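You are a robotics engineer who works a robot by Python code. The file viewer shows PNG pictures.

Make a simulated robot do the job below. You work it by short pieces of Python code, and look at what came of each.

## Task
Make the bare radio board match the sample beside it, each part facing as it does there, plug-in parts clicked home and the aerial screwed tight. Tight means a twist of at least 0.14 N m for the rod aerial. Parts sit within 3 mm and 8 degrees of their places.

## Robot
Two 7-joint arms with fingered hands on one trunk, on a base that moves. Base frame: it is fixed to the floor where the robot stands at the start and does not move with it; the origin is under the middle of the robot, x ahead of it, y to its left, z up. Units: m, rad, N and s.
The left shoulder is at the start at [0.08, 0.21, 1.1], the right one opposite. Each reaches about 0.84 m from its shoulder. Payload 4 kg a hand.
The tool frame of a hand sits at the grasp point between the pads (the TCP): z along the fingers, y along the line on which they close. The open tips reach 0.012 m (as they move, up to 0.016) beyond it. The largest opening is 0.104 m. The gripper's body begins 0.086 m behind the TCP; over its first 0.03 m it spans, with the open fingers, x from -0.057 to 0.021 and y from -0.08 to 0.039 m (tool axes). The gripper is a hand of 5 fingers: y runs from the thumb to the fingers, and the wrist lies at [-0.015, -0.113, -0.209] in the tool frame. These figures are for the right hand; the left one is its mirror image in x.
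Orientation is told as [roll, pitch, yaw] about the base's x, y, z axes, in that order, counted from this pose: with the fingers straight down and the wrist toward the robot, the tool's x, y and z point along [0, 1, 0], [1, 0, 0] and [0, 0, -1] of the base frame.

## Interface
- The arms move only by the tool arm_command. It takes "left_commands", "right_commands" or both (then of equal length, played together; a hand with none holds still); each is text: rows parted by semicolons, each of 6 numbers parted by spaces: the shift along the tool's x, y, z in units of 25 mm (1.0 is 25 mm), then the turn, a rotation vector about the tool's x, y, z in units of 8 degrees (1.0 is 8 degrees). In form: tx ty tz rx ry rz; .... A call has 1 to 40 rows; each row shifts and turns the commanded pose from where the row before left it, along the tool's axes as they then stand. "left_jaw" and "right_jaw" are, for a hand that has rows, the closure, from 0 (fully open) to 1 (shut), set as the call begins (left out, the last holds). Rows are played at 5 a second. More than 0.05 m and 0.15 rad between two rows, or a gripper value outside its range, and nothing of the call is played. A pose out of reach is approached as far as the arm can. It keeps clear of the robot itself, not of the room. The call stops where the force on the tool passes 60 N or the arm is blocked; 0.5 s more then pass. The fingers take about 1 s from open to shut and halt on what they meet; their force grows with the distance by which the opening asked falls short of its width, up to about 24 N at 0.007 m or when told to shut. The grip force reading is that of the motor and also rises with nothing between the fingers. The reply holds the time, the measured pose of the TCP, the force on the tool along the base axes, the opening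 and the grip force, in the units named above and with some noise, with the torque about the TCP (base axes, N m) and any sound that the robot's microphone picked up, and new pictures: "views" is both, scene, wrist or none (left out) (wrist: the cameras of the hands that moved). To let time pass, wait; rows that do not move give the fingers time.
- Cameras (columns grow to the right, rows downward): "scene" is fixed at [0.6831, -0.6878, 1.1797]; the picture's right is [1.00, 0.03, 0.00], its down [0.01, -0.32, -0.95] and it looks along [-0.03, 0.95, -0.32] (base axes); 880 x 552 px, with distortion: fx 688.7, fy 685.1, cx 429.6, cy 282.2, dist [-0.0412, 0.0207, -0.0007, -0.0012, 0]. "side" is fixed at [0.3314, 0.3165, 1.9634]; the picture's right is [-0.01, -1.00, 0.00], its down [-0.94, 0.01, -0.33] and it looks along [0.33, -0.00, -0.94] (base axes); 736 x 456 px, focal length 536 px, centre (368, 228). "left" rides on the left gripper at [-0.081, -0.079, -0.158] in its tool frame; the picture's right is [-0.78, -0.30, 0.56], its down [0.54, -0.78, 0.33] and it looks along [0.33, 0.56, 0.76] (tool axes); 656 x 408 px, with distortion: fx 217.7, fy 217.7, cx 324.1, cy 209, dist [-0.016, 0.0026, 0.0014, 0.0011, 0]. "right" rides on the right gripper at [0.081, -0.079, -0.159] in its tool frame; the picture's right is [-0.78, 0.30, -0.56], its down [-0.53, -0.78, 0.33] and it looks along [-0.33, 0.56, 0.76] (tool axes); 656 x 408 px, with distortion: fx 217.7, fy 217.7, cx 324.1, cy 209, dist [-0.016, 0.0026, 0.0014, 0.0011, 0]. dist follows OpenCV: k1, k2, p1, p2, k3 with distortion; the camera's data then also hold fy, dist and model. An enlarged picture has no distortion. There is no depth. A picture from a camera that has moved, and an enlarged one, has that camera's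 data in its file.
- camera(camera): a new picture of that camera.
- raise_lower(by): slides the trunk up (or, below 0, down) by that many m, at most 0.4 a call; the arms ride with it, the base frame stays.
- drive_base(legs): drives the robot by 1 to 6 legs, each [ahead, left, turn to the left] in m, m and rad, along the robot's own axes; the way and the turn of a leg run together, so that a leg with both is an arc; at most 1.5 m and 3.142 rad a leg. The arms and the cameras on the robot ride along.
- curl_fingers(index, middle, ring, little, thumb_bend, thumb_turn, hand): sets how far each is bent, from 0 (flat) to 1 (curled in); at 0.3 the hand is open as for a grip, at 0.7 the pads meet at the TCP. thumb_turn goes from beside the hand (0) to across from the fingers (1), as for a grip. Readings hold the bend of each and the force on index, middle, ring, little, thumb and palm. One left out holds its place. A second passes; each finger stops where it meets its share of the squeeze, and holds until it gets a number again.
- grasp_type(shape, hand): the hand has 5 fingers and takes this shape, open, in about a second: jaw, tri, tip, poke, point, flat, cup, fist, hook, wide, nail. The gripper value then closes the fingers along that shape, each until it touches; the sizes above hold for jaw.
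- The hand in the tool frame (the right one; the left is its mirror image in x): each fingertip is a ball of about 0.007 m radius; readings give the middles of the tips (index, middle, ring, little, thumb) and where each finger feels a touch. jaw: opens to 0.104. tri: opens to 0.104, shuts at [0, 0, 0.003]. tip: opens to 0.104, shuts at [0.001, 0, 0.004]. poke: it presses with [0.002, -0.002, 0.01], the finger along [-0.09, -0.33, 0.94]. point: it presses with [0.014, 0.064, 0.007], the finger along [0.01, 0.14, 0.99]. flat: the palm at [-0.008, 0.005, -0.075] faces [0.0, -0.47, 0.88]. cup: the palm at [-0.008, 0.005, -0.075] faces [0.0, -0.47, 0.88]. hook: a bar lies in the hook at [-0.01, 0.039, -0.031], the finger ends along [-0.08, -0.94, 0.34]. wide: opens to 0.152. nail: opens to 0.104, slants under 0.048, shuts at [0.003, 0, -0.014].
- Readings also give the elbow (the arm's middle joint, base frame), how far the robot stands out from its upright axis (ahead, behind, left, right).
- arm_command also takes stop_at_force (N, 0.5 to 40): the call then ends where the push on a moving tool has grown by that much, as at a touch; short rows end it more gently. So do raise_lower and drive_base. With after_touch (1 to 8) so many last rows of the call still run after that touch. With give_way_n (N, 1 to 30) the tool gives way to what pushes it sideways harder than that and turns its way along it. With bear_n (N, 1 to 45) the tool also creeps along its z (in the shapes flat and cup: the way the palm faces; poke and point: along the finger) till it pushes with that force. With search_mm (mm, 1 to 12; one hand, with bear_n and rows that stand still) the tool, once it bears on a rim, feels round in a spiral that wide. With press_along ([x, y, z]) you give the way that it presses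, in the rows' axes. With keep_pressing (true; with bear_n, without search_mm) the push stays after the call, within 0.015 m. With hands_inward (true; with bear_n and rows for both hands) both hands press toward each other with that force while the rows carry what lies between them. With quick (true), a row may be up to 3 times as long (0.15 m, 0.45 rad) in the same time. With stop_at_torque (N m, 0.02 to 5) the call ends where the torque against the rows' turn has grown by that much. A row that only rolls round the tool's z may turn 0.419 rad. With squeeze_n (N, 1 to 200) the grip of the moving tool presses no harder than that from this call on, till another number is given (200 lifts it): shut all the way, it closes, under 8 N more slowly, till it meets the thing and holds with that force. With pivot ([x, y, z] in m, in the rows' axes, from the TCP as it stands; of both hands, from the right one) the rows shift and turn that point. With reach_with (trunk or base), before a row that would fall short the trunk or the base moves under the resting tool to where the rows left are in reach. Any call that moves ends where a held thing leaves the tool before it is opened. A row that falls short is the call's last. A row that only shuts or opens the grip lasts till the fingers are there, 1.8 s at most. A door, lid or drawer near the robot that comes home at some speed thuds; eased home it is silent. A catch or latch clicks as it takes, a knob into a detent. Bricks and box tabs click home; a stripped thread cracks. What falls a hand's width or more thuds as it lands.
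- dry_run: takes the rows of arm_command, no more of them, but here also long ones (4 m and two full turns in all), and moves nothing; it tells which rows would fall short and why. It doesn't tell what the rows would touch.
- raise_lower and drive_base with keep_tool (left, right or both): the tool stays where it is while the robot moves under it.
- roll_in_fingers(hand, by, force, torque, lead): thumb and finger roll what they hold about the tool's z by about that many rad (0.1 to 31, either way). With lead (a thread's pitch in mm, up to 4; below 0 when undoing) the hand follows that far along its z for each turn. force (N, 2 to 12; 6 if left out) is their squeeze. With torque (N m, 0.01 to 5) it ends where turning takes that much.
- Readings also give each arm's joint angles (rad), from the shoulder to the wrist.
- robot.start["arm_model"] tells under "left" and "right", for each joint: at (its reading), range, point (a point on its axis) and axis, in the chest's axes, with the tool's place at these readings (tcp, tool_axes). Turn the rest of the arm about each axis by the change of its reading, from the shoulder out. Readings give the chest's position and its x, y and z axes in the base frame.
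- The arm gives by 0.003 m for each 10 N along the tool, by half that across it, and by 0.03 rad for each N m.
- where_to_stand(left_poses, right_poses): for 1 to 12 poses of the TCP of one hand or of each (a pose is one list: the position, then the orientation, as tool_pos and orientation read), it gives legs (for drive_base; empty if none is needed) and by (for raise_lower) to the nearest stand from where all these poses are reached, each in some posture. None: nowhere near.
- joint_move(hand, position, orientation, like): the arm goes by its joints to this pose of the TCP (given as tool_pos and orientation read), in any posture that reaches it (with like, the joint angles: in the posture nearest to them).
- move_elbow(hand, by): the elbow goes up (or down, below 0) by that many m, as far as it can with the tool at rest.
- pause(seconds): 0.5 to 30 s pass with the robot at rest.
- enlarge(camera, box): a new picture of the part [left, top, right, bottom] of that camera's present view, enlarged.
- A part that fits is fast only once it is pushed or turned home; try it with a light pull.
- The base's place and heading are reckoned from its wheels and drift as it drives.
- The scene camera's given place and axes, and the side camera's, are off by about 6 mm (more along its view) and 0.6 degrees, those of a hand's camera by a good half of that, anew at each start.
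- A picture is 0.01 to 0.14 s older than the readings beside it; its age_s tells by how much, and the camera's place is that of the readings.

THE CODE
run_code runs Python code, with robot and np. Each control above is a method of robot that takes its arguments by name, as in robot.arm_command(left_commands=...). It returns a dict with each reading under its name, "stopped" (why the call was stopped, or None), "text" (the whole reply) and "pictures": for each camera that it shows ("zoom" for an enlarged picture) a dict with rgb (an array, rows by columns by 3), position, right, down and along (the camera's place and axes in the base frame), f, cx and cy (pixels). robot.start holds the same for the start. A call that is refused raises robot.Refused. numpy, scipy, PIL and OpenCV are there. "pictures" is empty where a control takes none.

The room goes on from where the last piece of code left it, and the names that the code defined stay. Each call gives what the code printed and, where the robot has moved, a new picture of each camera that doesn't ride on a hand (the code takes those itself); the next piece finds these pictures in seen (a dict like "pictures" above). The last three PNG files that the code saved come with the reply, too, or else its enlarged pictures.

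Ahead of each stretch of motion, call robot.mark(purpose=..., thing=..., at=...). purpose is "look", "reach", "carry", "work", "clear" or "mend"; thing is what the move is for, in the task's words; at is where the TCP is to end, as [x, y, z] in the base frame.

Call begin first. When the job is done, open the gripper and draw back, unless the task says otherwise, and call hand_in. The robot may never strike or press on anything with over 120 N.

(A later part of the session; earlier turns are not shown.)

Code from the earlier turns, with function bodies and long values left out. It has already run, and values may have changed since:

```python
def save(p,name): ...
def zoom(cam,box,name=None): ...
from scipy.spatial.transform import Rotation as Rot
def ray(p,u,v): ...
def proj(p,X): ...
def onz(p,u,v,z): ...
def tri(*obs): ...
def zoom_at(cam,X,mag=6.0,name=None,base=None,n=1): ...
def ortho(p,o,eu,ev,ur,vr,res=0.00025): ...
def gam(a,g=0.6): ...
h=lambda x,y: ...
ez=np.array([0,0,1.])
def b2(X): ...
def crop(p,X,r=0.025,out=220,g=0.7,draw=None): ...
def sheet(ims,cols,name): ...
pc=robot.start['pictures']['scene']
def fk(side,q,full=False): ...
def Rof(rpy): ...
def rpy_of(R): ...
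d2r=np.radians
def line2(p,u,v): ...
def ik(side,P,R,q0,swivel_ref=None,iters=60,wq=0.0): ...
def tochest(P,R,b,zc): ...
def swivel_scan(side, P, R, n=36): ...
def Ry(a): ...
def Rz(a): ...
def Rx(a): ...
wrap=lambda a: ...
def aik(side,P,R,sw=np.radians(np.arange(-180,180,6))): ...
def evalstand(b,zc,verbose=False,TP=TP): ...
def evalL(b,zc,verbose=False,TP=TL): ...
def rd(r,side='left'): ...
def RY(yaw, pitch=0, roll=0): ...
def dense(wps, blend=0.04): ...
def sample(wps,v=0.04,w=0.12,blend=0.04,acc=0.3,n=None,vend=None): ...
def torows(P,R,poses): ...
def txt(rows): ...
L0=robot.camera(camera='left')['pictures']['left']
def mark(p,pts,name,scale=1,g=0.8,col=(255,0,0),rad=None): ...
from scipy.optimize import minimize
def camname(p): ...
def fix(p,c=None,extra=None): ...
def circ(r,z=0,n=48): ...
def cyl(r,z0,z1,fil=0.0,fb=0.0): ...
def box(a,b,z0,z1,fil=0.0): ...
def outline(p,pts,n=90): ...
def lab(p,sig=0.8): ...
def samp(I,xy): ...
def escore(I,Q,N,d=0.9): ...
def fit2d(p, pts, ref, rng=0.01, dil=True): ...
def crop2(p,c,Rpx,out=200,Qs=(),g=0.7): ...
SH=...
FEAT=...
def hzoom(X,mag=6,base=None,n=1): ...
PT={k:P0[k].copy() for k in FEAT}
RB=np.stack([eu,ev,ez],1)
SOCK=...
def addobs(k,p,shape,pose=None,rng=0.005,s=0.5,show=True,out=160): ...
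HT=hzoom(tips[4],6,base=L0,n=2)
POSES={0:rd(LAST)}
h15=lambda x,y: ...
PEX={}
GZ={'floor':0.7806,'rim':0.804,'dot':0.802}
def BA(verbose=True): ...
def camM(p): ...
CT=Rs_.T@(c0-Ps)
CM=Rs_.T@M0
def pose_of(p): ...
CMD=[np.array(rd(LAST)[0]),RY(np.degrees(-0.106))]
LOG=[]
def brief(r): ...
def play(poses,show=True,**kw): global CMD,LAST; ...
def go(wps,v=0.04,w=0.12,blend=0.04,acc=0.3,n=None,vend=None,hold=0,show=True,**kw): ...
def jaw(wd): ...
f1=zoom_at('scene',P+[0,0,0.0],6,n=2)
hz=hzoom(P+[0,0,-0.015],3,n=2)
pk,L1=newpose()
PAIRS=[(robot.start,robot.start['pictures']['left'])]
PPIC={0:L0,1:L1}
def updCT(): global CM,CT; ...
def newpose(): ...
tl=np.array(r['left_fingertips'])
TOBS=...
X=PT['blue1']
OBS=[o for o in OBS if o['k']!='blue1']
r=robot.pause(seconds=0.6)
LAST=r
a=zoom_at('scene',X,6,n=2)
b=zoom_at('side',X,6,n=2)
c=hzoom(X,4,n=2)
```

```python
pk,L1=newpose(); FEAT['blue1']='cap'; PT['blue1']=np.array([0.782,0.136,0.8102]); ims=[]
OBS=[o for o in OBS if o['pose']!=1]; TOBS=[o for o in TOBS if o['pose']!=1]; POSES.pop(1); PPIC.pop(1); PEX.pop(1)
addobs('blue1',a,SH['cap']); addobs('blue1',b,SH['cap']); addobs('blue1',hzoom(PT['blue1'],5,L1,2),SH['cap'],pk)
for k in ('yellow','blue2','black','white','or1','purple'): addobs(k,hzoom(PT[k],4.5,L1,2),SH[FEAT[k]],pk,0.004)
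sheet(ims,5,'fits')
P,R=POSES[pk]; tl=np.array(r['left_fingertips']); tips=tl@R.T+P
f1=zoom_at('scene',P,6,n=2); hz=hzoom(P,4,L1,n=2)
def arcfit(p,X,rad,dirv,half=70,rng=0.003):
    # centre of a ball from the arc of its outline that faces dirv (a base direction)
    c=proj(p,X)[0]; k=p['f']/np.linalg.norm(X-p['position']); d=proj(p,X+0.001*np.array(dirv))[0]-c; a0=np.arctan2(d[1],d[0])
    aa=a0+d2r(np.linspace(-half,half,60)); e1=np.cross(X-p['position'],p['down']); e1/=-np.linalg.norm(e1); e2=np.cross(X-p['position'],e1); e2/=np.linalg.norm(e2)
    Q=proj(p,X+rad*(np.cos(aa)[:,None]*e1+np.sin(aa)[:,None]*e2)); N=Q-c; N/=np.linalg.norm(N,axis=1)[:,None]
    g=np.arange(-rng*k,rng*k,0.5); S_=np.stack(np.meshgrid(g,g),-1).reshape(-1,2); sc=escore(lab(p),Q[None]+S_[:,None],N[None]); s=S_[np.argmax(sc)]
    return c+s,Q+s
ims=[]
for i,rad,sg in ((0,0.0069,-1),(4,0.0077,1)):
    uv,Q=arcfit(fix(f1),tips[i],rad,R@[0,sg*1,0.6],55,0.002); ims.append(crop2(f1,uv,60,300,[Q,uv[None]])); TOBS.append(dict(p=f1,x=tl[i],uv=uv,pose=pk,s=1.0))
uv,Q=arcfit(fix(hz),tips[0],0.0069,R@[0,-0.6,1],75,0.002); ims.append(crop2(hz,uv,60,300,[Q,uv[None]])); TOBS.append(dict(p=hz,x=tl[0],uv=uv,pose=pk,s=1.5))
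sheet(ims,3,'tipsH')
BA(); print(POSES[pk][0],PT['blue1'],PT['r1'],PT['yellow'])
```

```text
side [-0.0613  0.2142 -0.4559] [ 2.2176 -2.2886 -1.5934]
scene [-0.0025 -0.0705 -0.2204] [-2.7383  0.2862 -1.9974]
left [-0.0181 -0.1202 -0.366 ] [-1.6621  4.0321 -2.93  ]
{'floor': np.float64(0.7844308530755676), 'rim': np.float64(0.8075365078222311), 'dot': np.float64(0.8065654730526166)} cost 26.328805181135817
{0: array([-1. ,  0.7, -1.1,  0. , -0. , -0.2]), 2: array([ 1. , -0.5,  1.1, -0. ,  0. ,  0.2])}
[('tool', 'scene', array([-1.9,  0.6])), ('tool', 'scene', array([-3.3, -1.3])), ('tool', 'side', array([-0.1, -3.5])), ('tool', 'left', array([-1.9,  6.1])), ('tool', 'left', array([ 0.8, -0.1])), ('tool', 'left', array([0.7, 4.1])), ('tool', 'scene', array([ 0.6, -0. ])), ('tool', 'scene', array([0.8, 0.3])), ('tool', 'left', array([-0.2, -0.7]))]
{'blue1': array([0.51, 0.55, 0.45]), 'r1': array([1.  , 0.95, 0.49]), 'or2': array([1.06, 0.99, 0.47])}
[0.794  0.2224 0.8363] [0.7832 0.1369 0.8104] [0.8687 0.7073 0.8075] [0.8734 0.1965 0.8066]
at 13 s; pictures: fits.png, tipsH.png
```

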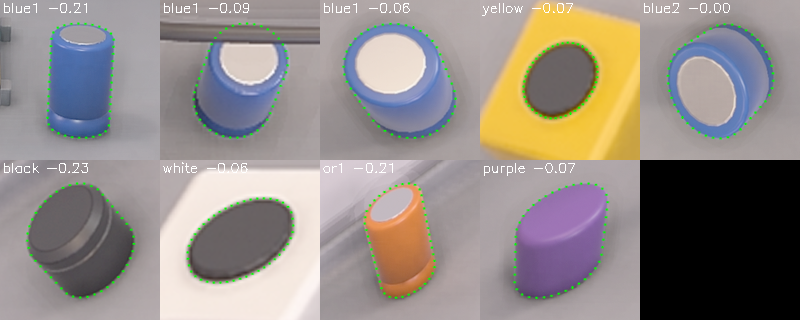

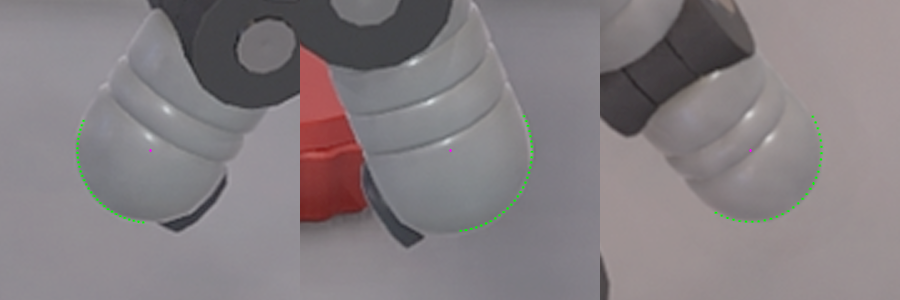

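```python
X=PT['blue1']; G=X+[0,0,-0.0035]
robot.mark(purpose='reach',thing='blue capacitor',at=list(G))
r=go([(X+[0,0,0.03],RY(39)),(G,RY(39))],blend=0.015,vend=0.15,hold=2)
def look(X,name='look',r_=0.035,out=460,draw=None,cams=('scene','left'),n=2):
    pics={}
    for c in cams:
        pics[c]=hzoom(X,4,n=n) if c=='left' else zoom_at(c,X,6,n=n,base=fix(robot.start['pictures'][c]))
    sheet([crop(fix(p),X,r_,out,draw=draw)[0] for p in pics.values()],len(cams),name)
    return pics
pics=look(X-[0,0,0.005],draw=[(circ(.0057)+X,(0,255,0))])
```

```text
t 15.6 stop None P [0.7825 0.1368 0.8083] rpy [ 0.06  0.11 39.02] dP [-0.7 -0.1  1.4] F [0.2, 0.2, -0.7] M [0.03, -0.01, -0.04] w 0.0315 g 0.1 ff [0.0, 0.0, 0.0, 0.2, 0.1, 0.0] idx [-0.0001  0.0231  0.0042] th [ 0.0002 -0.0238  0.0025] elb [0.7182, 0.3762, 1.0451] q [0.211, 1.377, -1.698, 1.7, 0.866, -1.897, 2.243] {'left_mean force': [0.07, 0.03, -0.06], "left joints allow a turn about the tool's z of": [1.745, -0.873]}
at 16 s; pictures: scene, side, look.png
```

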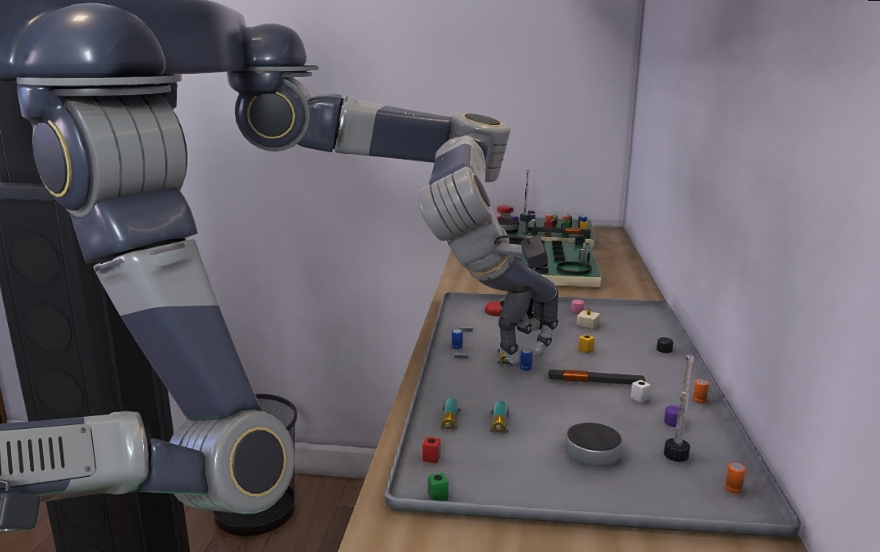

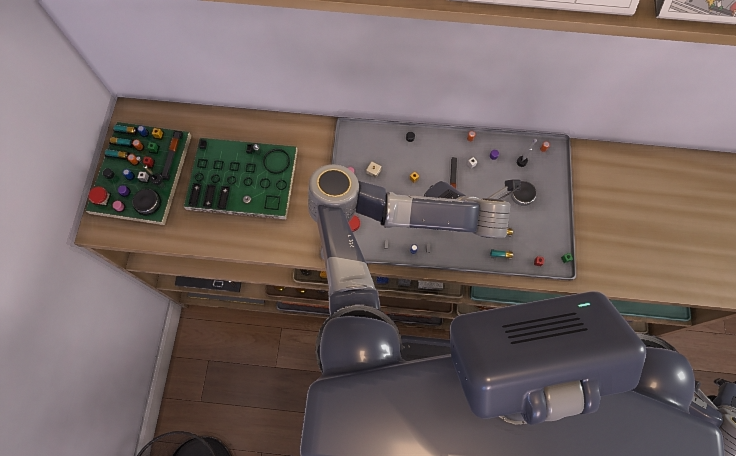

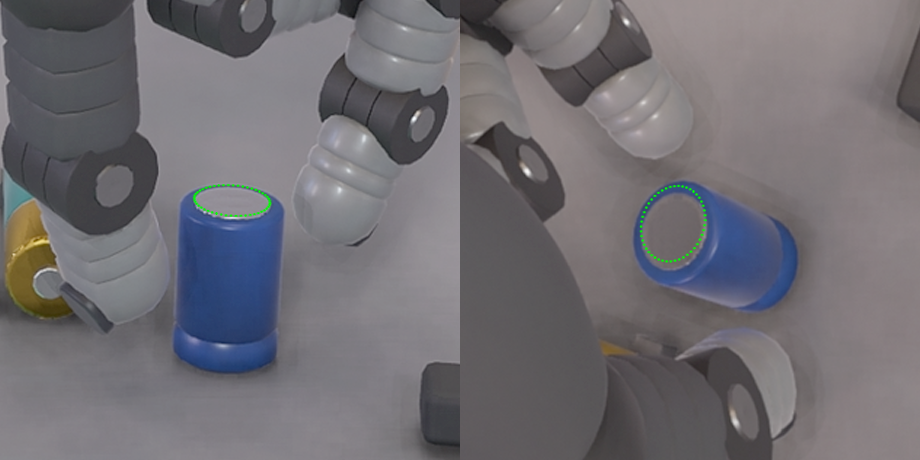

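```python
def shape_of(k): return SH[SOCK[k]]@RB.T if k in SOCK else SH[FEAT[k]]
def calib(keys,tipsobs=True,mag=4.5):
    global ims
    pk,L=newpose(); ims=[]; updCT()
    for k in keys:
        u,v=proj(fix(L),PT[k])[0]
        if 25<u<630 and 25<v<385: addobs(k,hzoom(PT[k],mag,L,2),shape_of(k),pk,0.003)
    if tipsobs:
        P,R=POSES[pk]; tl=np.array(LAST['left_fingertips']); tips=tl@R.T+P; f1=zoom_at('scene',P,6,n=2,base=fix(pc))
        for i,rad,sg in ((0,0.0069,-1),(4,0.0077,1)):
            uv,Q=arcfit(fix(f1),tips[i],rad,R@[0,sg*1,0.6],55,0.002); ims.append(crop2(f1,uv,60,160,[Q,uv[None]])); TOBS.append(dict(p=f1,x=tl[i],uv=uv,pose=pk,s=1.0))
    sheet(ims,6,'fits'); return pk
def truepose(pk):
    P,R=POSES[pk]; e=PEX[pk]; return P+e[3:],Rot.from_rotvec(e[:3]).as_matrix()@R
pk=calib(['blue1','white','or1','purple','black','spk','or2']); BA()
P,R=truepose(pk); print(P,P-CMD[0],'cap in tool',R.T@(PT['blue1']-P),PT['r1'])
```

```text
side [-0.0653  0.2333 -0.3291] [ 2.1157 -2.2611 -2.785 ]
scene [-0.0099  0.066  -0.185 ] [-5.5047 -0.1231 -2.5439]
left [ 0.0584 -0.0906 -0.2564] [-1.6454  4.01   -3.4076]
{'floor': np.float64(0.7847912617068709), 'rim': np.float64(0.8077946392239425), 'dot': np.float64(0.8069482522080116)} cost 49.59001594946794
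{0: array([-1.1,  0.8, -1. ,  0.1, -0.1,  0. ]), 2: array([ 1.1, -0. ,  1.3, -0.5, -0.2,  0.4]), 3: array([ 0.2, -0.4, -0.1,  0.3,  0.3, -0.4])}
[('tool', 'scene', array([-1.8,  1.4])), ('tool', 'scene', array([-3.4, -0.3])), ('tool', 'side', array([-0.6, -3.2])), ('tool', 'left', array([-1.9,  8.4])), ('tool', 'left', array([1. , 2.1])), ('tool', 'left', array([1.1, 6.3])), ('tool', 'scene', array([0.3, 0.8])), ('tool', 'scene', array([0.7, 1. ])), ('tool', 'left', array([-0.2,  0.4])), ('tool', 'scene', array([ 6.2, -5.5])), ('tool', 'scene', array([-1.8, -0.4]))]
{'blue1': array([0.38, 0.44, 0.37]), 'r1': array([0.93, 0.85, 0.43]), 'or2': array([0.82, 0.76, 0.39])}
[0.7826 0.137  0.8082] [-0.0006  0.0001  0.0013] cap in tool [-0.0005 -0.0004 -0.0025] [0.8695 0.707  0.8077]
at 16 s; pictures: fits.png
```

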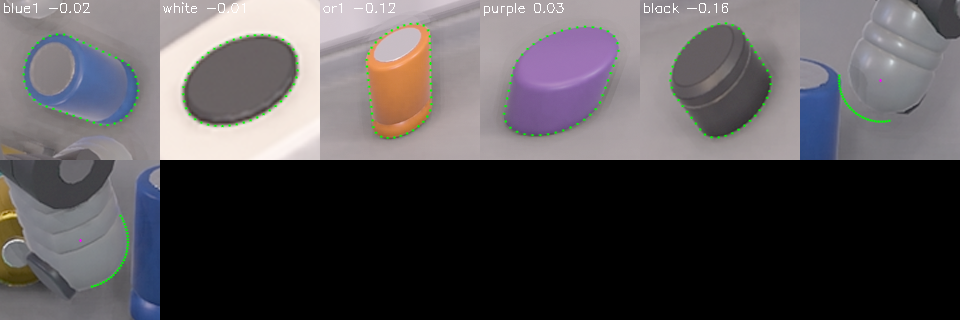

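```python
TOBS.pop(-2); BA(False)
def still(n=1,**kw): return play([tuple(CMD)]*n,**kw)
r=still(1,left_jaw=1.0,squeeze_n=16)
print({k:v for k,v in r.items() if k.startswith('left')})
pics=look(X-[0,0,0.005],draw=[(circ(.0057)+PT['blue1'],(0,255,0))])
```

```text
t 17.3 stop None P [0.7822 0.137  0.8078] rpy [ 0.06  0.11 39.02] dP [-1.   0.1  0.9] F [0.1, -0.5, -0.3] M [-0.02, 0.0, -0.01] w 0.011 g 15.5 ff [14.3, 0.0, 0.0, 0.1, 14.5, 0.0] idx [-0.0041  0.0086  0.0045] th [ 0.0023 -0.0148  0.0024] elb [0.7172, 0.3758, 1.0475] q [0.211, 1.375, -1.7, 1.702, 0.866, -1.897, 2.243] {'left_mean force': [0.18, 0.06, 0.22], 'left_touch': [[-0.0028, 0.0047, 0.004], None, None, None, [0.0009, -0.0104, 0.0024]], "left joints allow a turn about the tool's z of": [1.745, -0.873]}
{'left_tool_pos': [0.7822, 0.137, 0.8078], 'left_orientation': [0.001, 0.002, 0.681], 'left_wrist_force': [0.1, -0.5, -0.3], 'left_mean force': [0.18, 0.06, 0.22], 'left_moment': [-0.02, 0.0, -0.01], 'left_width': 0.011, 'left_grip_force': 15.5, 'left_shape': 'tip', 'left_bend': [0.68, 0.97, 0.99, 1.0, 0.63, 1.0], 'left_finger forces': [14.3, 0.0, 0.0, 0.1, 14.5, 0.0], 'left_fingertips': [[-0.0041, 0.0086, 0.0045], [0.0082, -0.0028, -0.0528], [0.0246, -0.0072, -0.0609], [0.0365, -0.0081, -0.0675], [0.0023, -0.0148, 0.0024]], 'left_touch': [[-0.0028, 0.0047, 0.004], None, None, None, [0.0009, -0.0104, 0.0024]], 'left_joint angles': [0.211, 1.375, -1.7, 1.702, 0.866, -1.897, 2.243], 'left_elbow': [0.7172, 0.3758, 1.0475], "left joints allow a turn about the tool's z of": [1.745, -0.873]}
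at 17 s; pictures: scene, side, look.png
```

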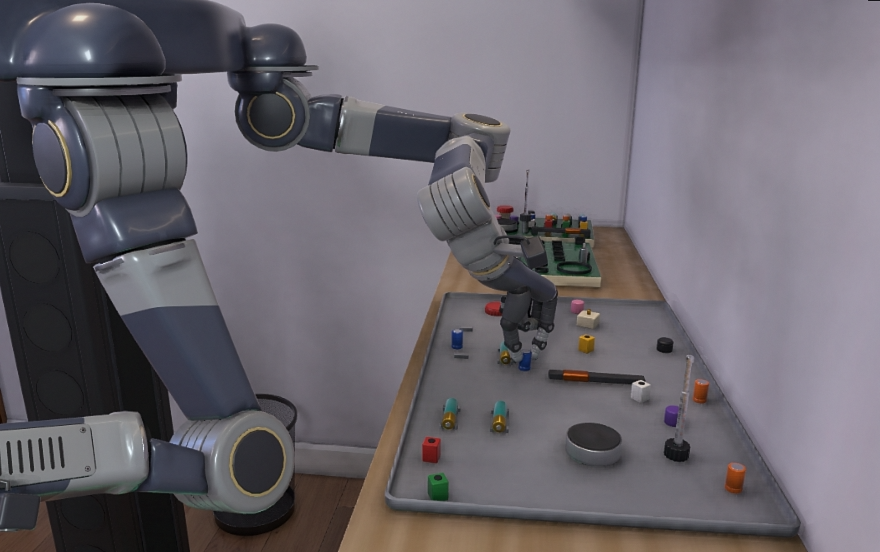

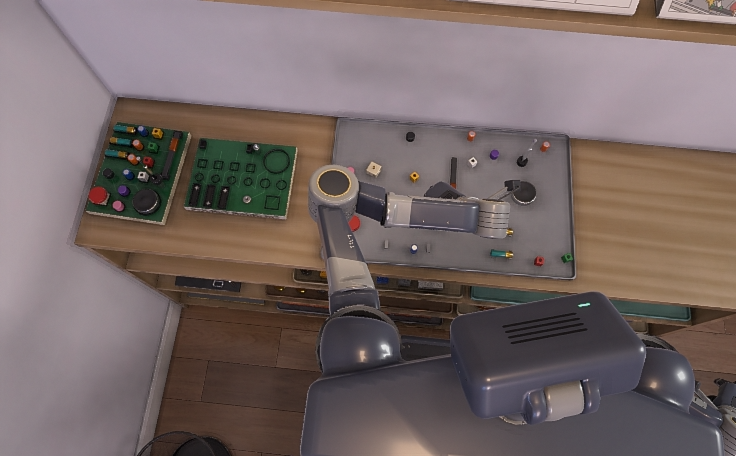

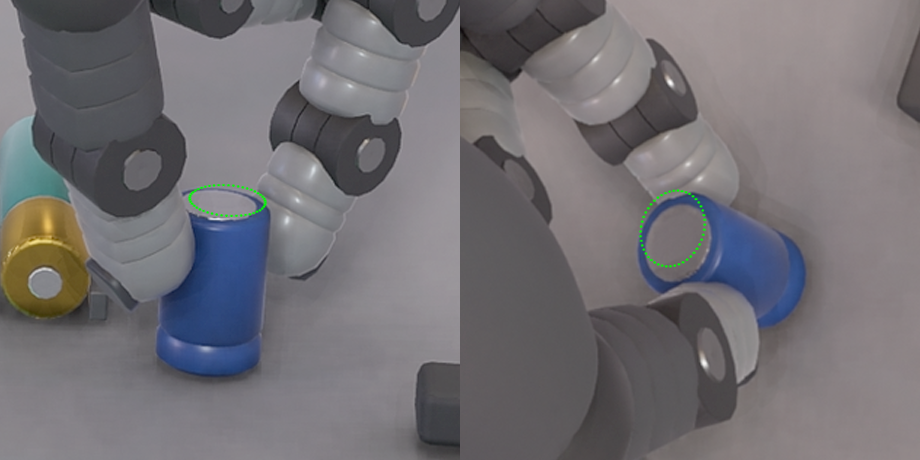

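```python
def fingermask(p,Q,P,R,tl,which=(0,4),rad=0.0085):
    m=np.ones(len(Q),bool)
    for i in which:
        sg=-1 if i==4 else 1
        for t in np.linspace(0,1,8):
            X=P+R@(tl[i]+t*np.array([0,sg*0.014,-0.028])); c=proj(p,X)[0]; k=p['f']/((X-p['position'])@p['along'])
            m&=np.linalg.norm(Q-c,axis=1)>(rad+0.002*t)*k
    return m
def fit3d(pics,shapes,X0,Rm0,free=(0,1,2,3,4),hand=None,rng=0.003,rot=4,name='fit3',out=460,which=(0,4),extra=None,seed=0,occl=None,rpx=None):
    # pose of a part (point X, turn Rm) from its outlines in several pictures
    pics=[p if p.get('fixed') else fix(p) for p in pics]; free=list(free)
    def pose(x):
        v=np.zeros(6); v[free]=x; return X0+v[:3]*0.001,Rot.from_rotvec(d2r(v[3:]*2)).as_matrix()@Rm0
    def edges(x):
        X,Rm=pose(x); o=[]
        for p in pics:
            QN=[outline(p,s@Rm.T+X,n=120 if j==0 else 50) for j,s in enumerate(shapes)]
            Q=np.vstack([a for a,b in QN]); N=np.vstack([b for a,b in QN]); o.append((Q,N))
        return o
    def masks(E):
        ms=[]
        for p,(Q,N) in zip(pics,E):
            m=fingermask(p,Q,*hand,which=which) if hand else np.ones(len(Q),bool)
            if occl: m&=occl(p,Q)
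            H,W=p['rgb'].shape[:2]; ms.append(m&(Q[:,0]>2)&(Q[:,0]<W-3)&(Q[:,1]>2)&(Q[:,1]<H-3))
        return ms
    x=np.zeros(len(free)); sc=np.array([rng*1000]*3+[rot/2]*3)[free]; rs=np.random.RandomState(seed)
    for stage,(mm,nrand) in enumerate(((0.0006,250),(0.0003,0),(0.00015,0))):
        ms=masks(edges(x)); ks=[max(0.9,round(mm*p['f']/np.linalg.norm(X0-p['position']),1)) for p in pics]; Is=[lab(p,max(0.8,round(k*0.9,1))) for p,k in zip(pics,ks)]
        f=lambda x:-sum(escore(I,Q[m],N[m],k)*m.mean() for I,k,(Q,N),m in zip(Is,ks,edges(x),ms) if m.any())
        starts=[x]
        if nrand:
            c=[x]+[x+sc*rs.uniform(-1,1,len(x)) for i in range(nrand)]; v=[f(y) for y in c]; starts=[c[i] for i in np.argsort(v)[:4]]
        best=min((minimize(f,s,method='Nelder-Mead',options=dict(initial_simplex=np.vstack([s,s+np.eye(len(s))*mm*1500]),xatol=0.03,fatol=1e-3,maxfev=400)) for s in starts),key=lambda o:o.fun); x=best.x
    X,Rm=pose(x); E=edges(x); ms=masks(E)
    if name:
        im=[]
        for p,(Q,N),m in zip(pics,E,ms):
            Qs=[np.repeat(Q[m],2,0)]+([np.repeat(proj(p,e),2,0) for e in extra] if extra else [])
            im.append(crop2(p,(Q.min(0)+Q.max(0))/2,rpx*p['f']/np.linalg.norm(X-p['position']) if rpx else np.ptp(Q,axis=0).max()*1.0,out,Qs,0.6))
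        sheet(im,len(im),name)
    return X,Rm
def handnow():
    P,R=pose_of(robot.camera(camera='left')['pictures']['left']); return P,R,np.array(LAST['left_fingertips'])
CAPS=[SH['cap'],circ(.0057,0.0001)]
H=handnow(); X,Rm=fit3d(pics.values(),CAPS,PT['blue1']+H[1]@[0,-0.002,0],np.eye(3),hand=H)
print(X,'axis',np.degrees(Rm[:2,2]),'in tool',H[1].T@(X-H[0]),np.degrees(H[1].T@Rm[:,2]))
```

```text
[0.7806 0.1346 0.811 ] axis [0.8636 0.5311] in tool [-0.0009 -0.0026 -0.0028] [ -0.0531   0.9685 -57.2876]
at 17 s; pictures: fit3.png
```

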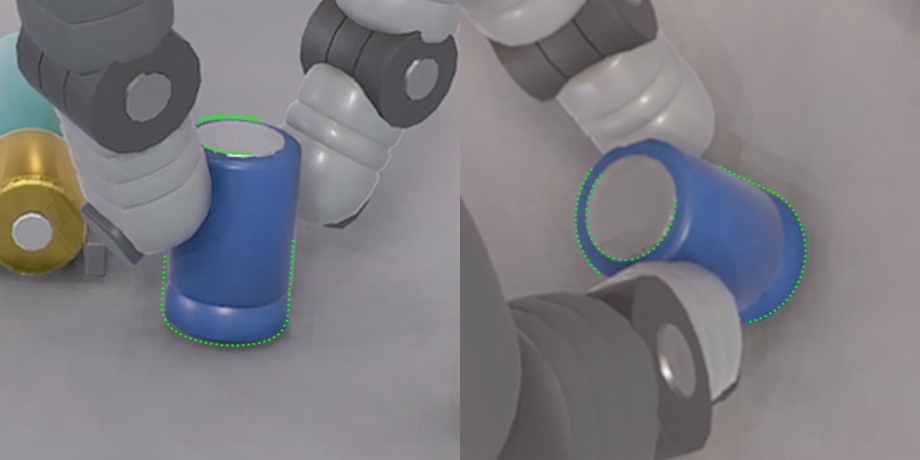

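```python
def intool(X,Rm,H): return H[1].T@(X-H[0]),H[1].T@Rm
off,Roff=intool(X,Rm,H)
Rg=RY(39); T=PT['r1']+[0,0,0.005+0.026]-Rg@off
robot.mark(purpose='carry',thing='blue capacitor',at=list(T))
r=go([(CMD[0]+[0,0,0.075],Rg),(T+[0,0,0.045],Rg),(T,Rg)],blend=[0.05,0.035],v=0.045,vend=0.15,hold=2)
pk=calib(['r3','r4','r5','r6','sq2','sq3','sq4','spkS','tun','r2'],tipsobs=False)
pics=look(T+[0,0,-0.018])
```

```text
t 22.3 stop None P [0.8705 0.709  0.8362] rpy [ 0.    0.11 39.02] dP [-0.5 -0.5  0.5] F [0.0, 0.1, 0.0] M [-0.05, -0.01, 0.04] w 0.011 g 15.9 ff [14.9, 0.0, 0.0, 0.0, 15.0, 0.0] idx [-0.0041  0.0086  0.0045] th [-0.0042 -0.0146  0.0024] elb [0.4742, 0.6223, 1.0912] q [1.447, 1.552, -1.73, 1.182, 1.215, -0.878, 0.693] {'left_mean force': [-0.08, -0.15, -0.32], 'left_touch': [[-0.0036, 0.0058, 0.0035], None, None, None, [-0.0032, -0.0099, 0.0036]], "left joints allow a turn about the tool's z of": [1.396, -1.571]}
at 22 s; pictures: scene, side, fits.png, look.png
```

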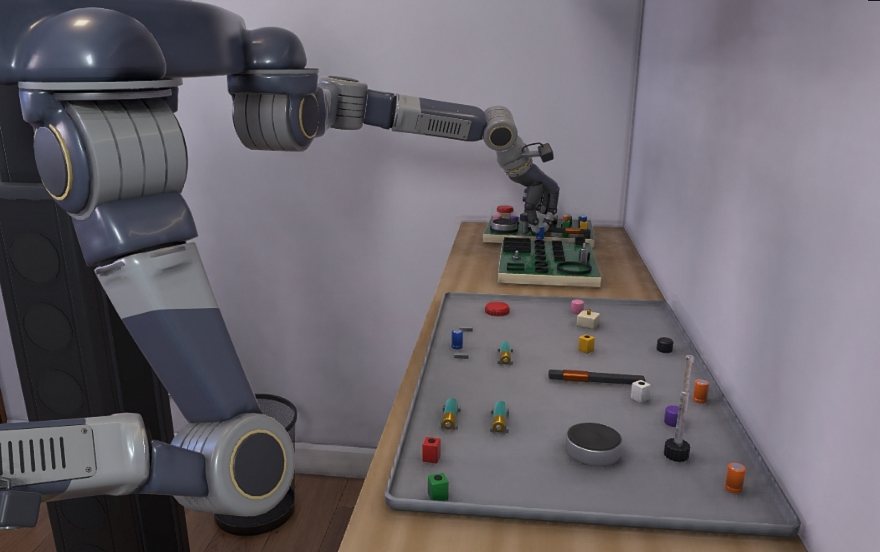

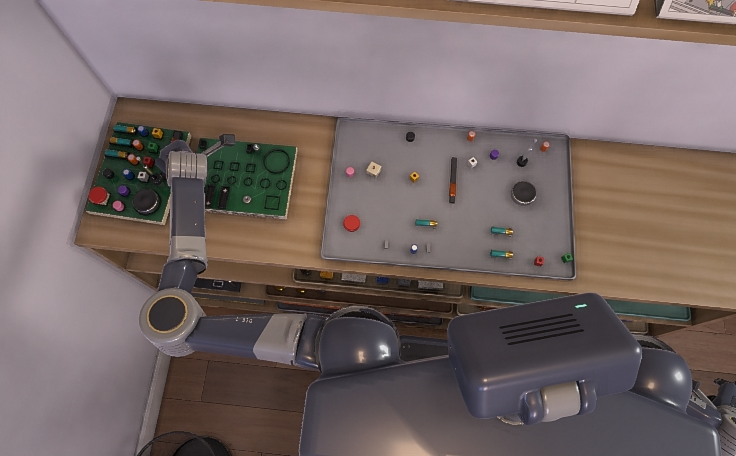

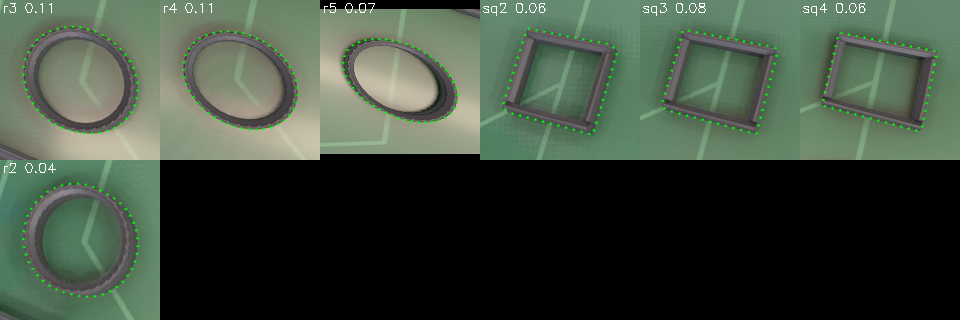

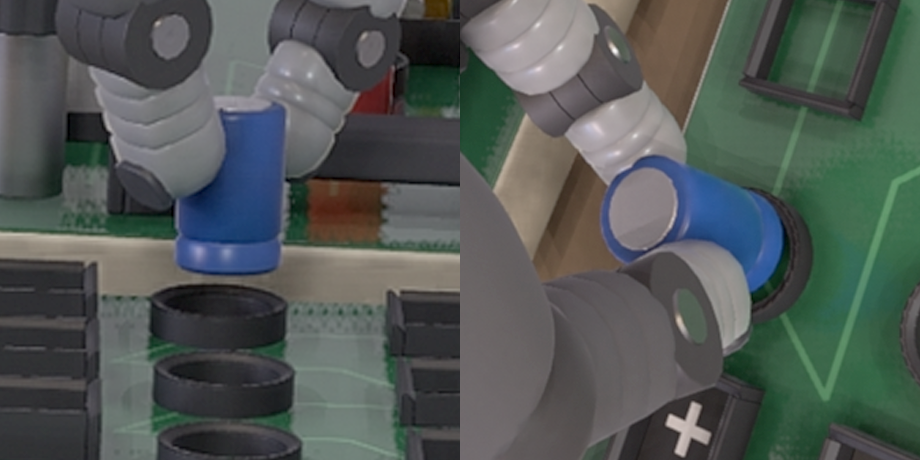

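```python
BA(); 
def fixh(p,pk):
    # hand picture with the pose correction found for that pose
    if camname(p)!='left': return fix(p)
    e=PEX[pk]; P=POSES[pk][0]; return fix(p,extra=np.r_[e[:3],0,0,0]) | {'position':P+e[3:]+Rot.from_rotvec(e[:3]).apply(fix(p)['position']-P)}
P,R=truepose(pk); H=(P,R,np.array(LAST['left_fingertips'])); print(P-CMD[0])
X,Rm=fit3d([fixh(p,pk) for p in pics.values()],CAPS,P+R@(off+[-0.003,0,0]),np.eye(3),hand=H,extra=[circ(.0102)+PT['r1']],rpx=0.028)
B=X-Rm[:,2]*0.026; print(X,'axis',np.degrees(Rm[:2,2]),'in tool',intool(X,Rm,H)[0],'bottom - socket',(B-PT['r1'])*1000)
```

```text
side [-0.0385  0.2907 -0.2464] [ 0.6748 -1.6379 -1.8836]
scene [-0.0237  0.148  -0.1463] [-6.917  -0.1596 -2.0445]
left [ 0.1006 -0.0395 -0.1862] [-1.8344  4.3574 -3.1374]
{'floor': np.float64(0.7844477201745726), 'rim': np.float64(0.807367761220204), 'dot': np.float64(0.8066075646281085)} cost 32.74682122530693
{0: array([-1.2,  0.4, -1. ,  0.4, -0.1, -0.2]), 2: array([ 0.9, -0.3,  1.2, -0.5, -0.3,  0.2]), 3: array([ 0.6, -0. , -0.2,  0.3,  0.3, -0.4]), 4: array([-0.4,  0. , -0.1, -0.2,  0.1,  0.4])}
[('tool', 'scene', array([-2.2,  0.8])), ('tool', 'scene', array([-3.6, -0.9])), ('tool', 'side', array([ 0.9, -3.6])), ('tool', 'left', array([-1.5,  6.8])), ('tool', 'left', array([1.3, 0.8])), ('tool', 'left', array([1.4, 5.2])), ('tool', 'scene', array([0.6, 0.3])), ('tool', 'scene', array([0.9, 0.6])), ('tool', 'left', array([ 0.4, -0.6])), ('tool', 'scene', array([-0.4, -1.4]))]
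{'blue1': array([0.36, 0.41, 0.33]), 'r1': array([0.44, 0.51, 0.37]), 'or2': array([0.6 , 0.65, 0.36])}
[-0.001   0.0004  0.0001]
[0.8704 0.7046 0.8391] axis [-0.8899  2.7738] in tool [-0.0044 -0.0031 -0.0033] bottom - socket [ 0.5642 -3.5033  5.8234]
at 22 s; pictures: fit3.png
```

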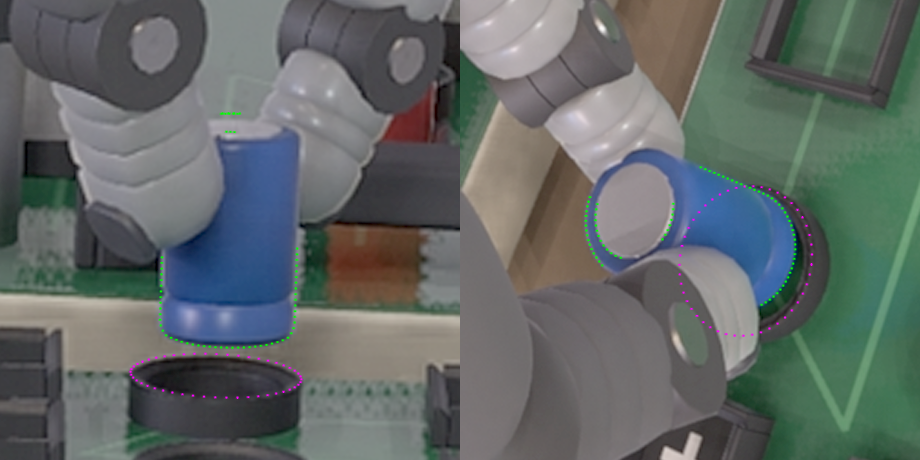

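```python
def align(Rm,yaw=None):
    # world turn that stands the part upright (and gives its x axis this yaw)
    if yaw is None:
        a=np.cross(Rm[:,2],ez); return Rot.from_rotvec(a/max(np.linalg.norm(a),1e-9)*np.arcsin(np.linalg.norm(a))).as_matrix()
    return Rz(d2r(yaw))@Rm.T
def cmd_for(B,dR,Bt,Ptrue):
    # command that turns the part by dR and puts its point B at Bt
    Pn=Bt+dR@(Ptrue-B); return CMD[0]+(Pn-Ptrue),dR@CMD[1]
dR=align(Rm); ZB=GZ['rim']-0.0056
w1=cmd_for(B,dR,PT['r1']+[0,0,0.003],P); w2=cmd_for(B,dR,np.r_[PT['r1'][:2],ZB-0.001],P)
robot.mark(purpose='carry',thing='blue capacitor',at=list(w2[0]))
r=go([w1,w2],v=0.002,w=0.02,blend=0.001,acc=1,hold=2,stop_at_force=8)
print(w2[0]); pics=look(PT['r1']+[0,0,0.008])
```

```text
t 24.5 stop None P [0.8695 0.7122 0.8257] rpy [ 2.58 -1.03 39.02] dP [-1.3  0.3  2.1] F [0.4, -1.1, 1.5] M [-0.02, 0.0, -0.02] w 0.011 g 15.7 ff [15.0, 0.0, 0.0, 0.0, 15.6, 0.0] idx [-0.0041  0.0086  0.0045] th [-0.0034 -0.0152  0.0017] elb [0.4766, 0.6207, 1.0938] q [1.431, 1.55, -1.777, 1.189, 1.148, -0.855, 0.747] {'left_mean force': [0.27, -0.46, 1.41], 'left_touch': [[-0.0044, 0.0061, 0.004], None, None, None, [-0.0033, -0.0101, 0.0032]], "left joints allow a turn about the tool's z of": [1.396, -1.571]}
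[0.8708 0.7119 0.8236]
at 25 s; pictures: scene, side, look.png
```

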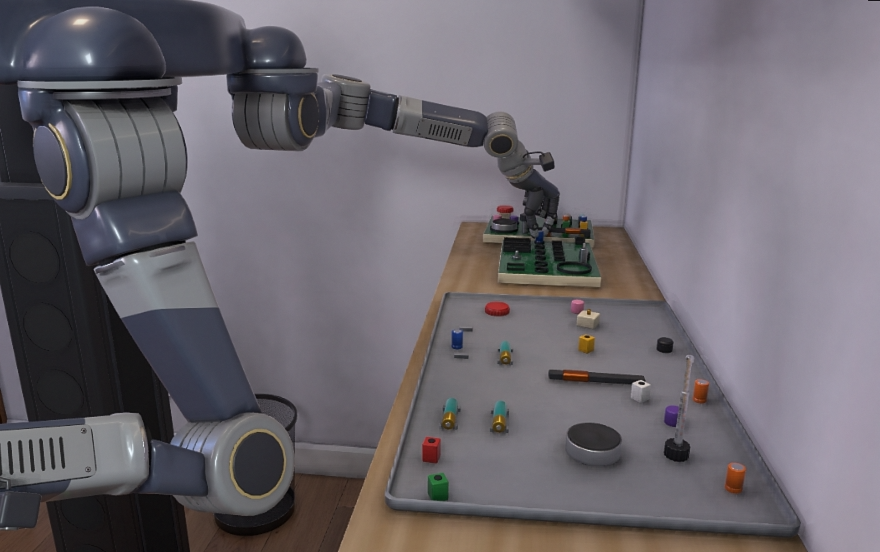

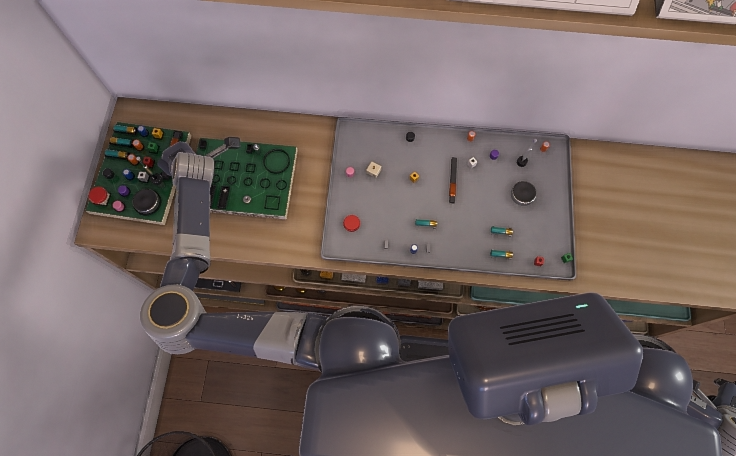

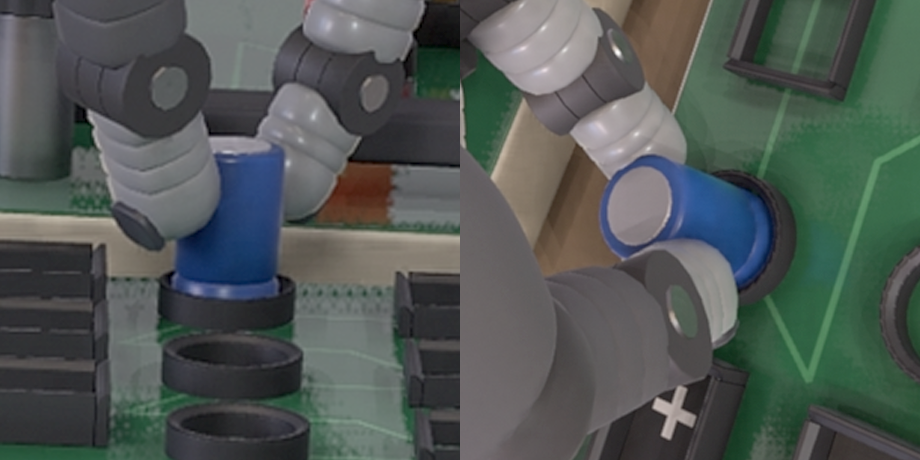

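```python
robot.mark(purpose='work',thing='blue capacitor',at=list(CMD[0]))
def press(n,rows=5,**kw):
    global CMD
    d0=rd(LAST)[0]-CMD[0]
    r=still(rows,bear_n=n,press_along=[float(x) for x in CMD[1].T@[0,0,-1.]],**kw); return r
r=press(10,5); print(r['text'].split('\n')[-3:], [l for l in r['text'].split('\n') if 'sound' in l or 'click' in l])
pics=look(PT['r1']+[0,0,0.008])
```

```text
t 25.7 stop None P [0.8705 0.7124 0.8239] rpy [ 2.52 -1.32 38.9 ] dP [-0.3  0.5  0.3] F [-1.0, -2.1, 9.4] M [-0.06, 0.01, -0.02] w 0.0115 g 16.0 ff [15.4, 0.0, 0.0, 0.0, 16.9, 0.0] idx [-0.0041  0.0086  0.0045] th [-0.0034 -0.0152  0.0017] elb [0.4795, 0.6221, 1.0923] q [1.429, 1.541, -1.777, 1.185, 1.136, -0.848, 0.752] {'left_mean force': [-0.26, -1.44, 6.19], 'left_touch': [[-0.0043, 0.005, 0.0035], None, None, None, [-0.0034, -0.0109, 0.0023]], "left joints allow a turn about the tool's z of": [1.396, -1.571], 'heard': 'snap'}
['chest position: [0.3243, 0.1249, 1.0973]', 'chest axes: [[0.9943, -0.1066, -0.0004], [0.1066, 0.9943, 0.0007], [0.0004, -0.0007, 1.0]]', 'heard: snap'] []
at 26 s; pictures: scene, side, look.png
```

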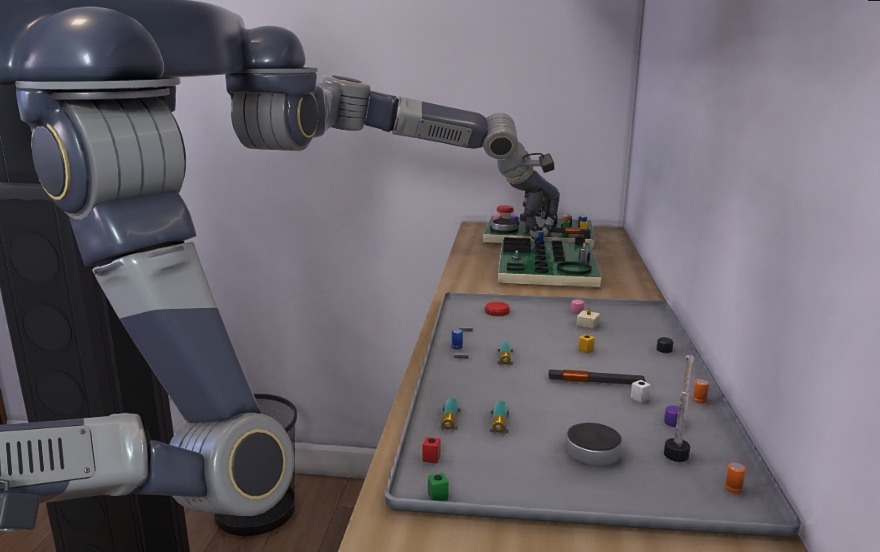

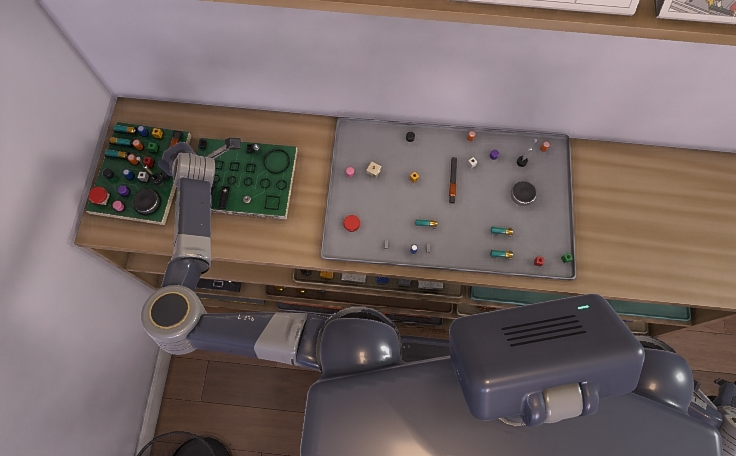

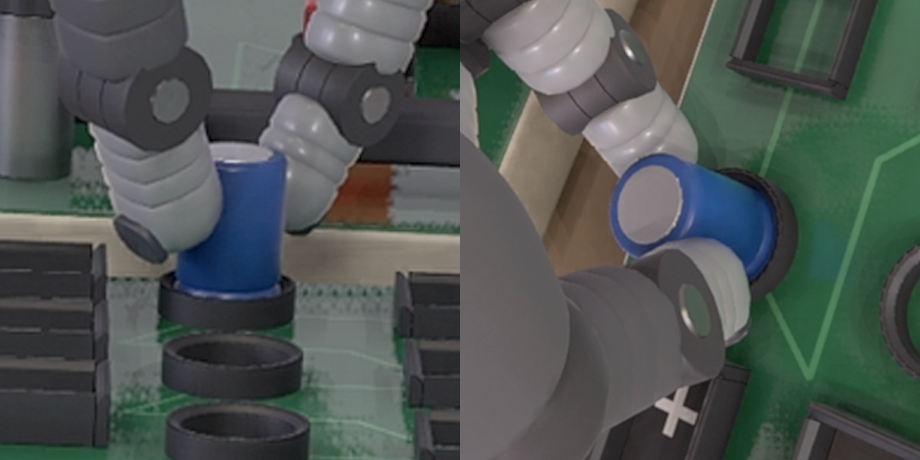

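```python
d=robot.dry_run(left_commands='0 0 0 0 0 0'); print({k:v for k,v in d.items() if k!='text'}); print(d['text'])
d=robot.dry_run(left_commands='0 0 -40 0 0 0'); print(d['text'])
tl=np.array(LAST['left_fingertips']); print(tl@CMD[1].T+CMD[0]); P,R=rd(LAST); print(tl@R.T+P)
```

```text
{'stopped': None, 'every row is in reach': '', 'left fingertips at the last pose, as now bent (base frame)': [[0.879, 0.715, 0.814], [0.864, 0.715, 0.877], [0.851, 0.727, 0.885], [0.844, 0.735, 0.89], [0.86, 0.701, 0.816]], 'pictures': {}}
every row is in reach
left fingertips at the last pose, as now bent (base frame): [[0.879, 0.715, 0.814], [0.864, 0.715, 0.877], [0.851, 0.727, 0.885], [0.844, 0.735, 0.89], [0.86, 0.701, 0.816]]
left hand would fall short: row 1 (row 1: the arm would meet the robot's body; short by 0.629 m and 0.0 rad; no clear posture reaches the last pose from here; with reach_with the robot looks for a place from which the rows are in reach)
left fingertips at the last pose, as now bent (base frame): [[0.895, 0.667, 1.813], [0.88, 0.667, 1.876], [0.867, 0.679, 1.884], [0.86, 0.687, 1.888], [0.876, 0.653, 1.814]]
[[0.88   0.7143 0.8191]
 [0.8653 0.7143 0.8827]
 [0.8528 0.7265 0.8902]
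 [0.8451 0.7336 0.8944]
 [0.8611 0.6998 0.8215]]
[[0.8797 0.7148 0.8194]
 [0.8647 0.7148 0.8829]
 [0.8522 0.7271 0.8904]
 [0.8444 0.7342 0.8945]
 [0.8608 0.7003 0.8217]]
at 26 s; pictures: scene, side
```

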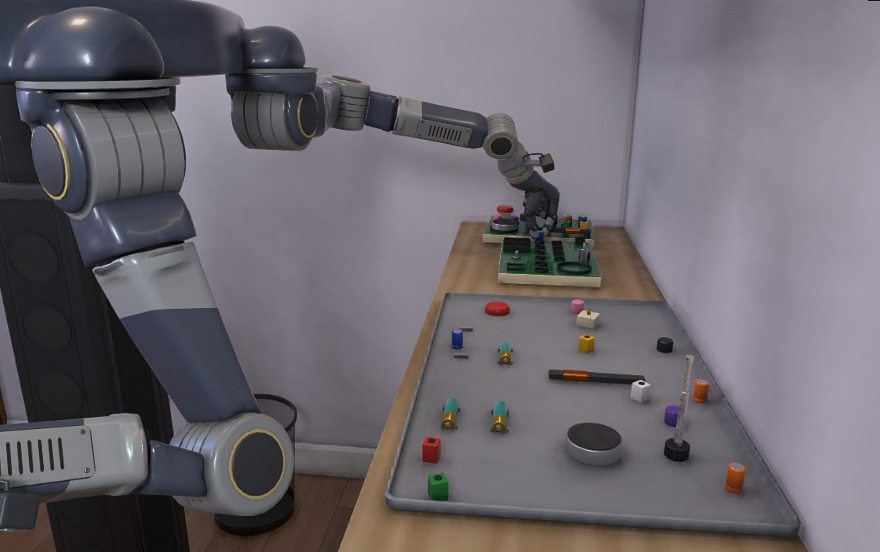

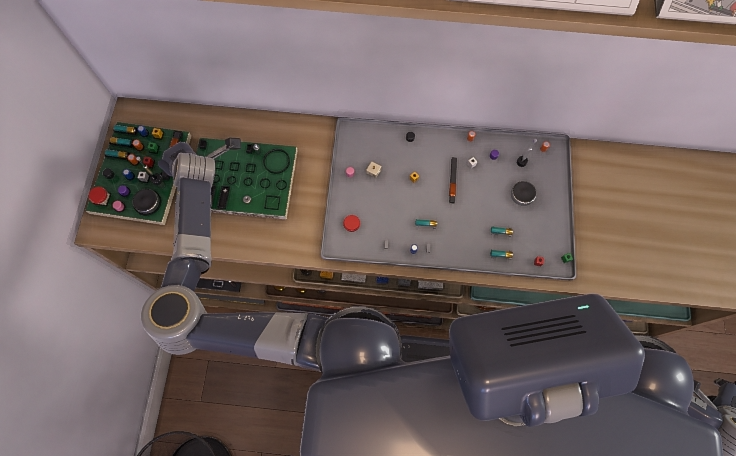

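```python
KEY='left fingertips at the last pose, as now bent (base frame)'
def sync():
    global CMD
    tl=np.array(LAST['left_fingertips']); A=[];Bv=[]
    for s in ([0,0,0],[0.0137,0.0091,-0.0173],[0,0,-12],[12,0,0],[0,-12,0]):
        d=robot.dry_run(left_commands=txt([np.r_[s,0,0,0]])); A.append(tl+np.array(s)*0.025); Bv.append(np.array(d[KEY]))
    A=np.vstack(A);Bv=np.vstack(Bv); R=Rot.align_vectors(Bv-Bv.mean(0),A-A.mean(0))[0].as_matrix(); P=Bv.mean(0)-R@A.mean(0)
    old=CMD; CMD=[P,R]; return np.round((P-old[0])*1000,2),np.round(np.degrees(Rot.from_matrix(R@old[1].T).as_rotvec()),2)
print(sync(),CMD[0])
zt=rd(LAST)[0][2]+0.0018
r=go([(np.r_[CMD[0][:2],zt],CMD[1])],v=0.003,acc=1,hold=3)
```

```text
(array([-1.11,  0.79, -5.15]), array([0.01, 0.01, 0.  ])) [0.8697 0.7127 0.8185]
t 27.0 stop None P [0.8709 0.7117 0.8247] rpy [ 2.58 -1.2  38.85] dP [ 1.2 -1.  -1. ] F [1.0, -1.4, 0.5] M [-0.01, 0.0, 0.0] w 0.0116 g 16.3 ff [14.8, 0.0, 0.1, 0.1, 14.9, 0.0] idx [-0.0041  0.0086  0.0045] th [-0.0026 -0.0156  0.001 ] elb [0.4814, 0.619, 1.0926] q [1.431, 1.545, -1.772, 1.19, 1.141, -0.857, 0.749] {'left_mean force': [0.61, -0.79, 0.7], 'left_touch': [[-0.004, 0.0051, 0.0044], None, None, None, [-0.0033, -0.0108, 0.0024]], "left joints allow a turn about the tool's z of": [1.396, -1.571]}
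at 27 s; pictures: scene, side
```

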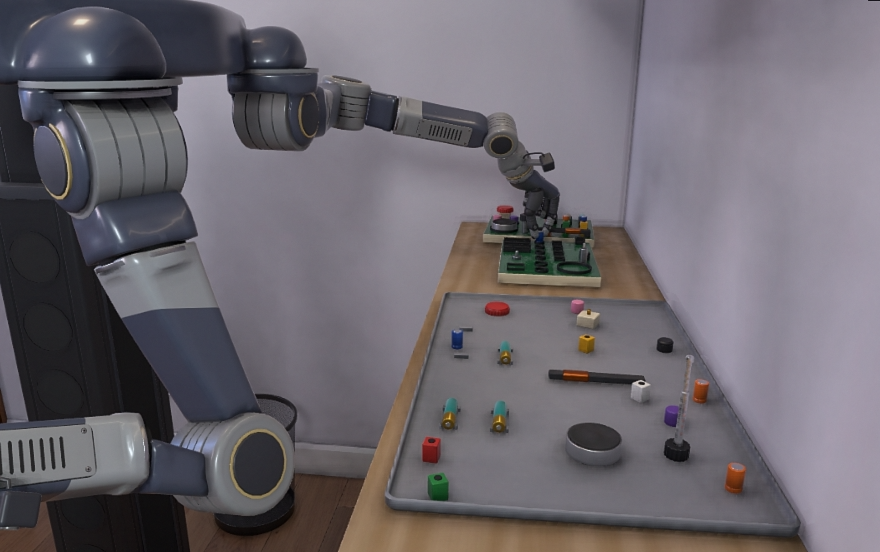

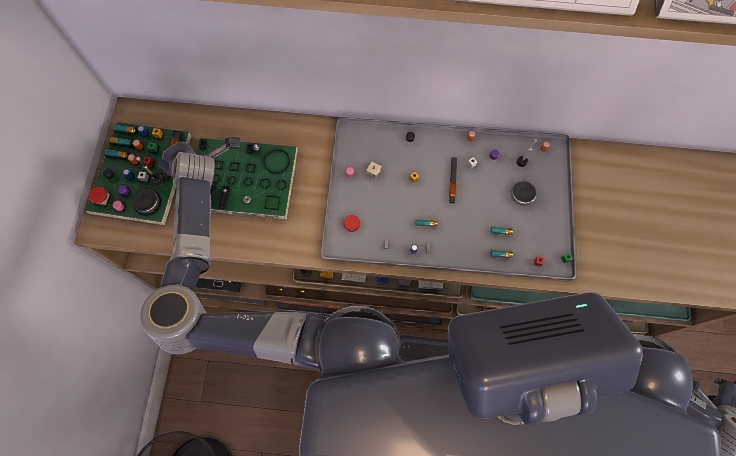

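```python
r=go([(CMD[0]+[0,0,0.002],CMD[1])],v=0.003,acc=1,hold=3)
pics=look(PT['r1']+[0,0,0.008])
```

```text
t 27.9 stop None P [0.8709 0.7119 0.8251] rpy [ 2.69 -1.2  38.85] dP [ 1.2 -0.8 -2.6] F [-0.1, -2.0, -4.3] M [0.03, -0.03, 0.02] w 0.0116 g 15.7 ff [13.9, 0.1, 0.0, 0.1, 14.9, 0.0] idx [-0.0041  0.0086  0.0045] th [-0.0026 -0.0156  0.001 ] elb [0.4814, 0.619, 1.0926] q [1.433, 1.546, -1.77, 1.19, 1.141, -0.859, 0.749] {'left_mean force': [0.52, -1.73, -3.18], 'left_touch': [[-0.0036, 0.0051, 0.0035], None, None, None, [-0.0027, -0.0111, 0.0011]], "left joints allow a turn about the tool's z of": [1.396, -1.745]}
at 28 s; pictures: scene, side, look.png
```

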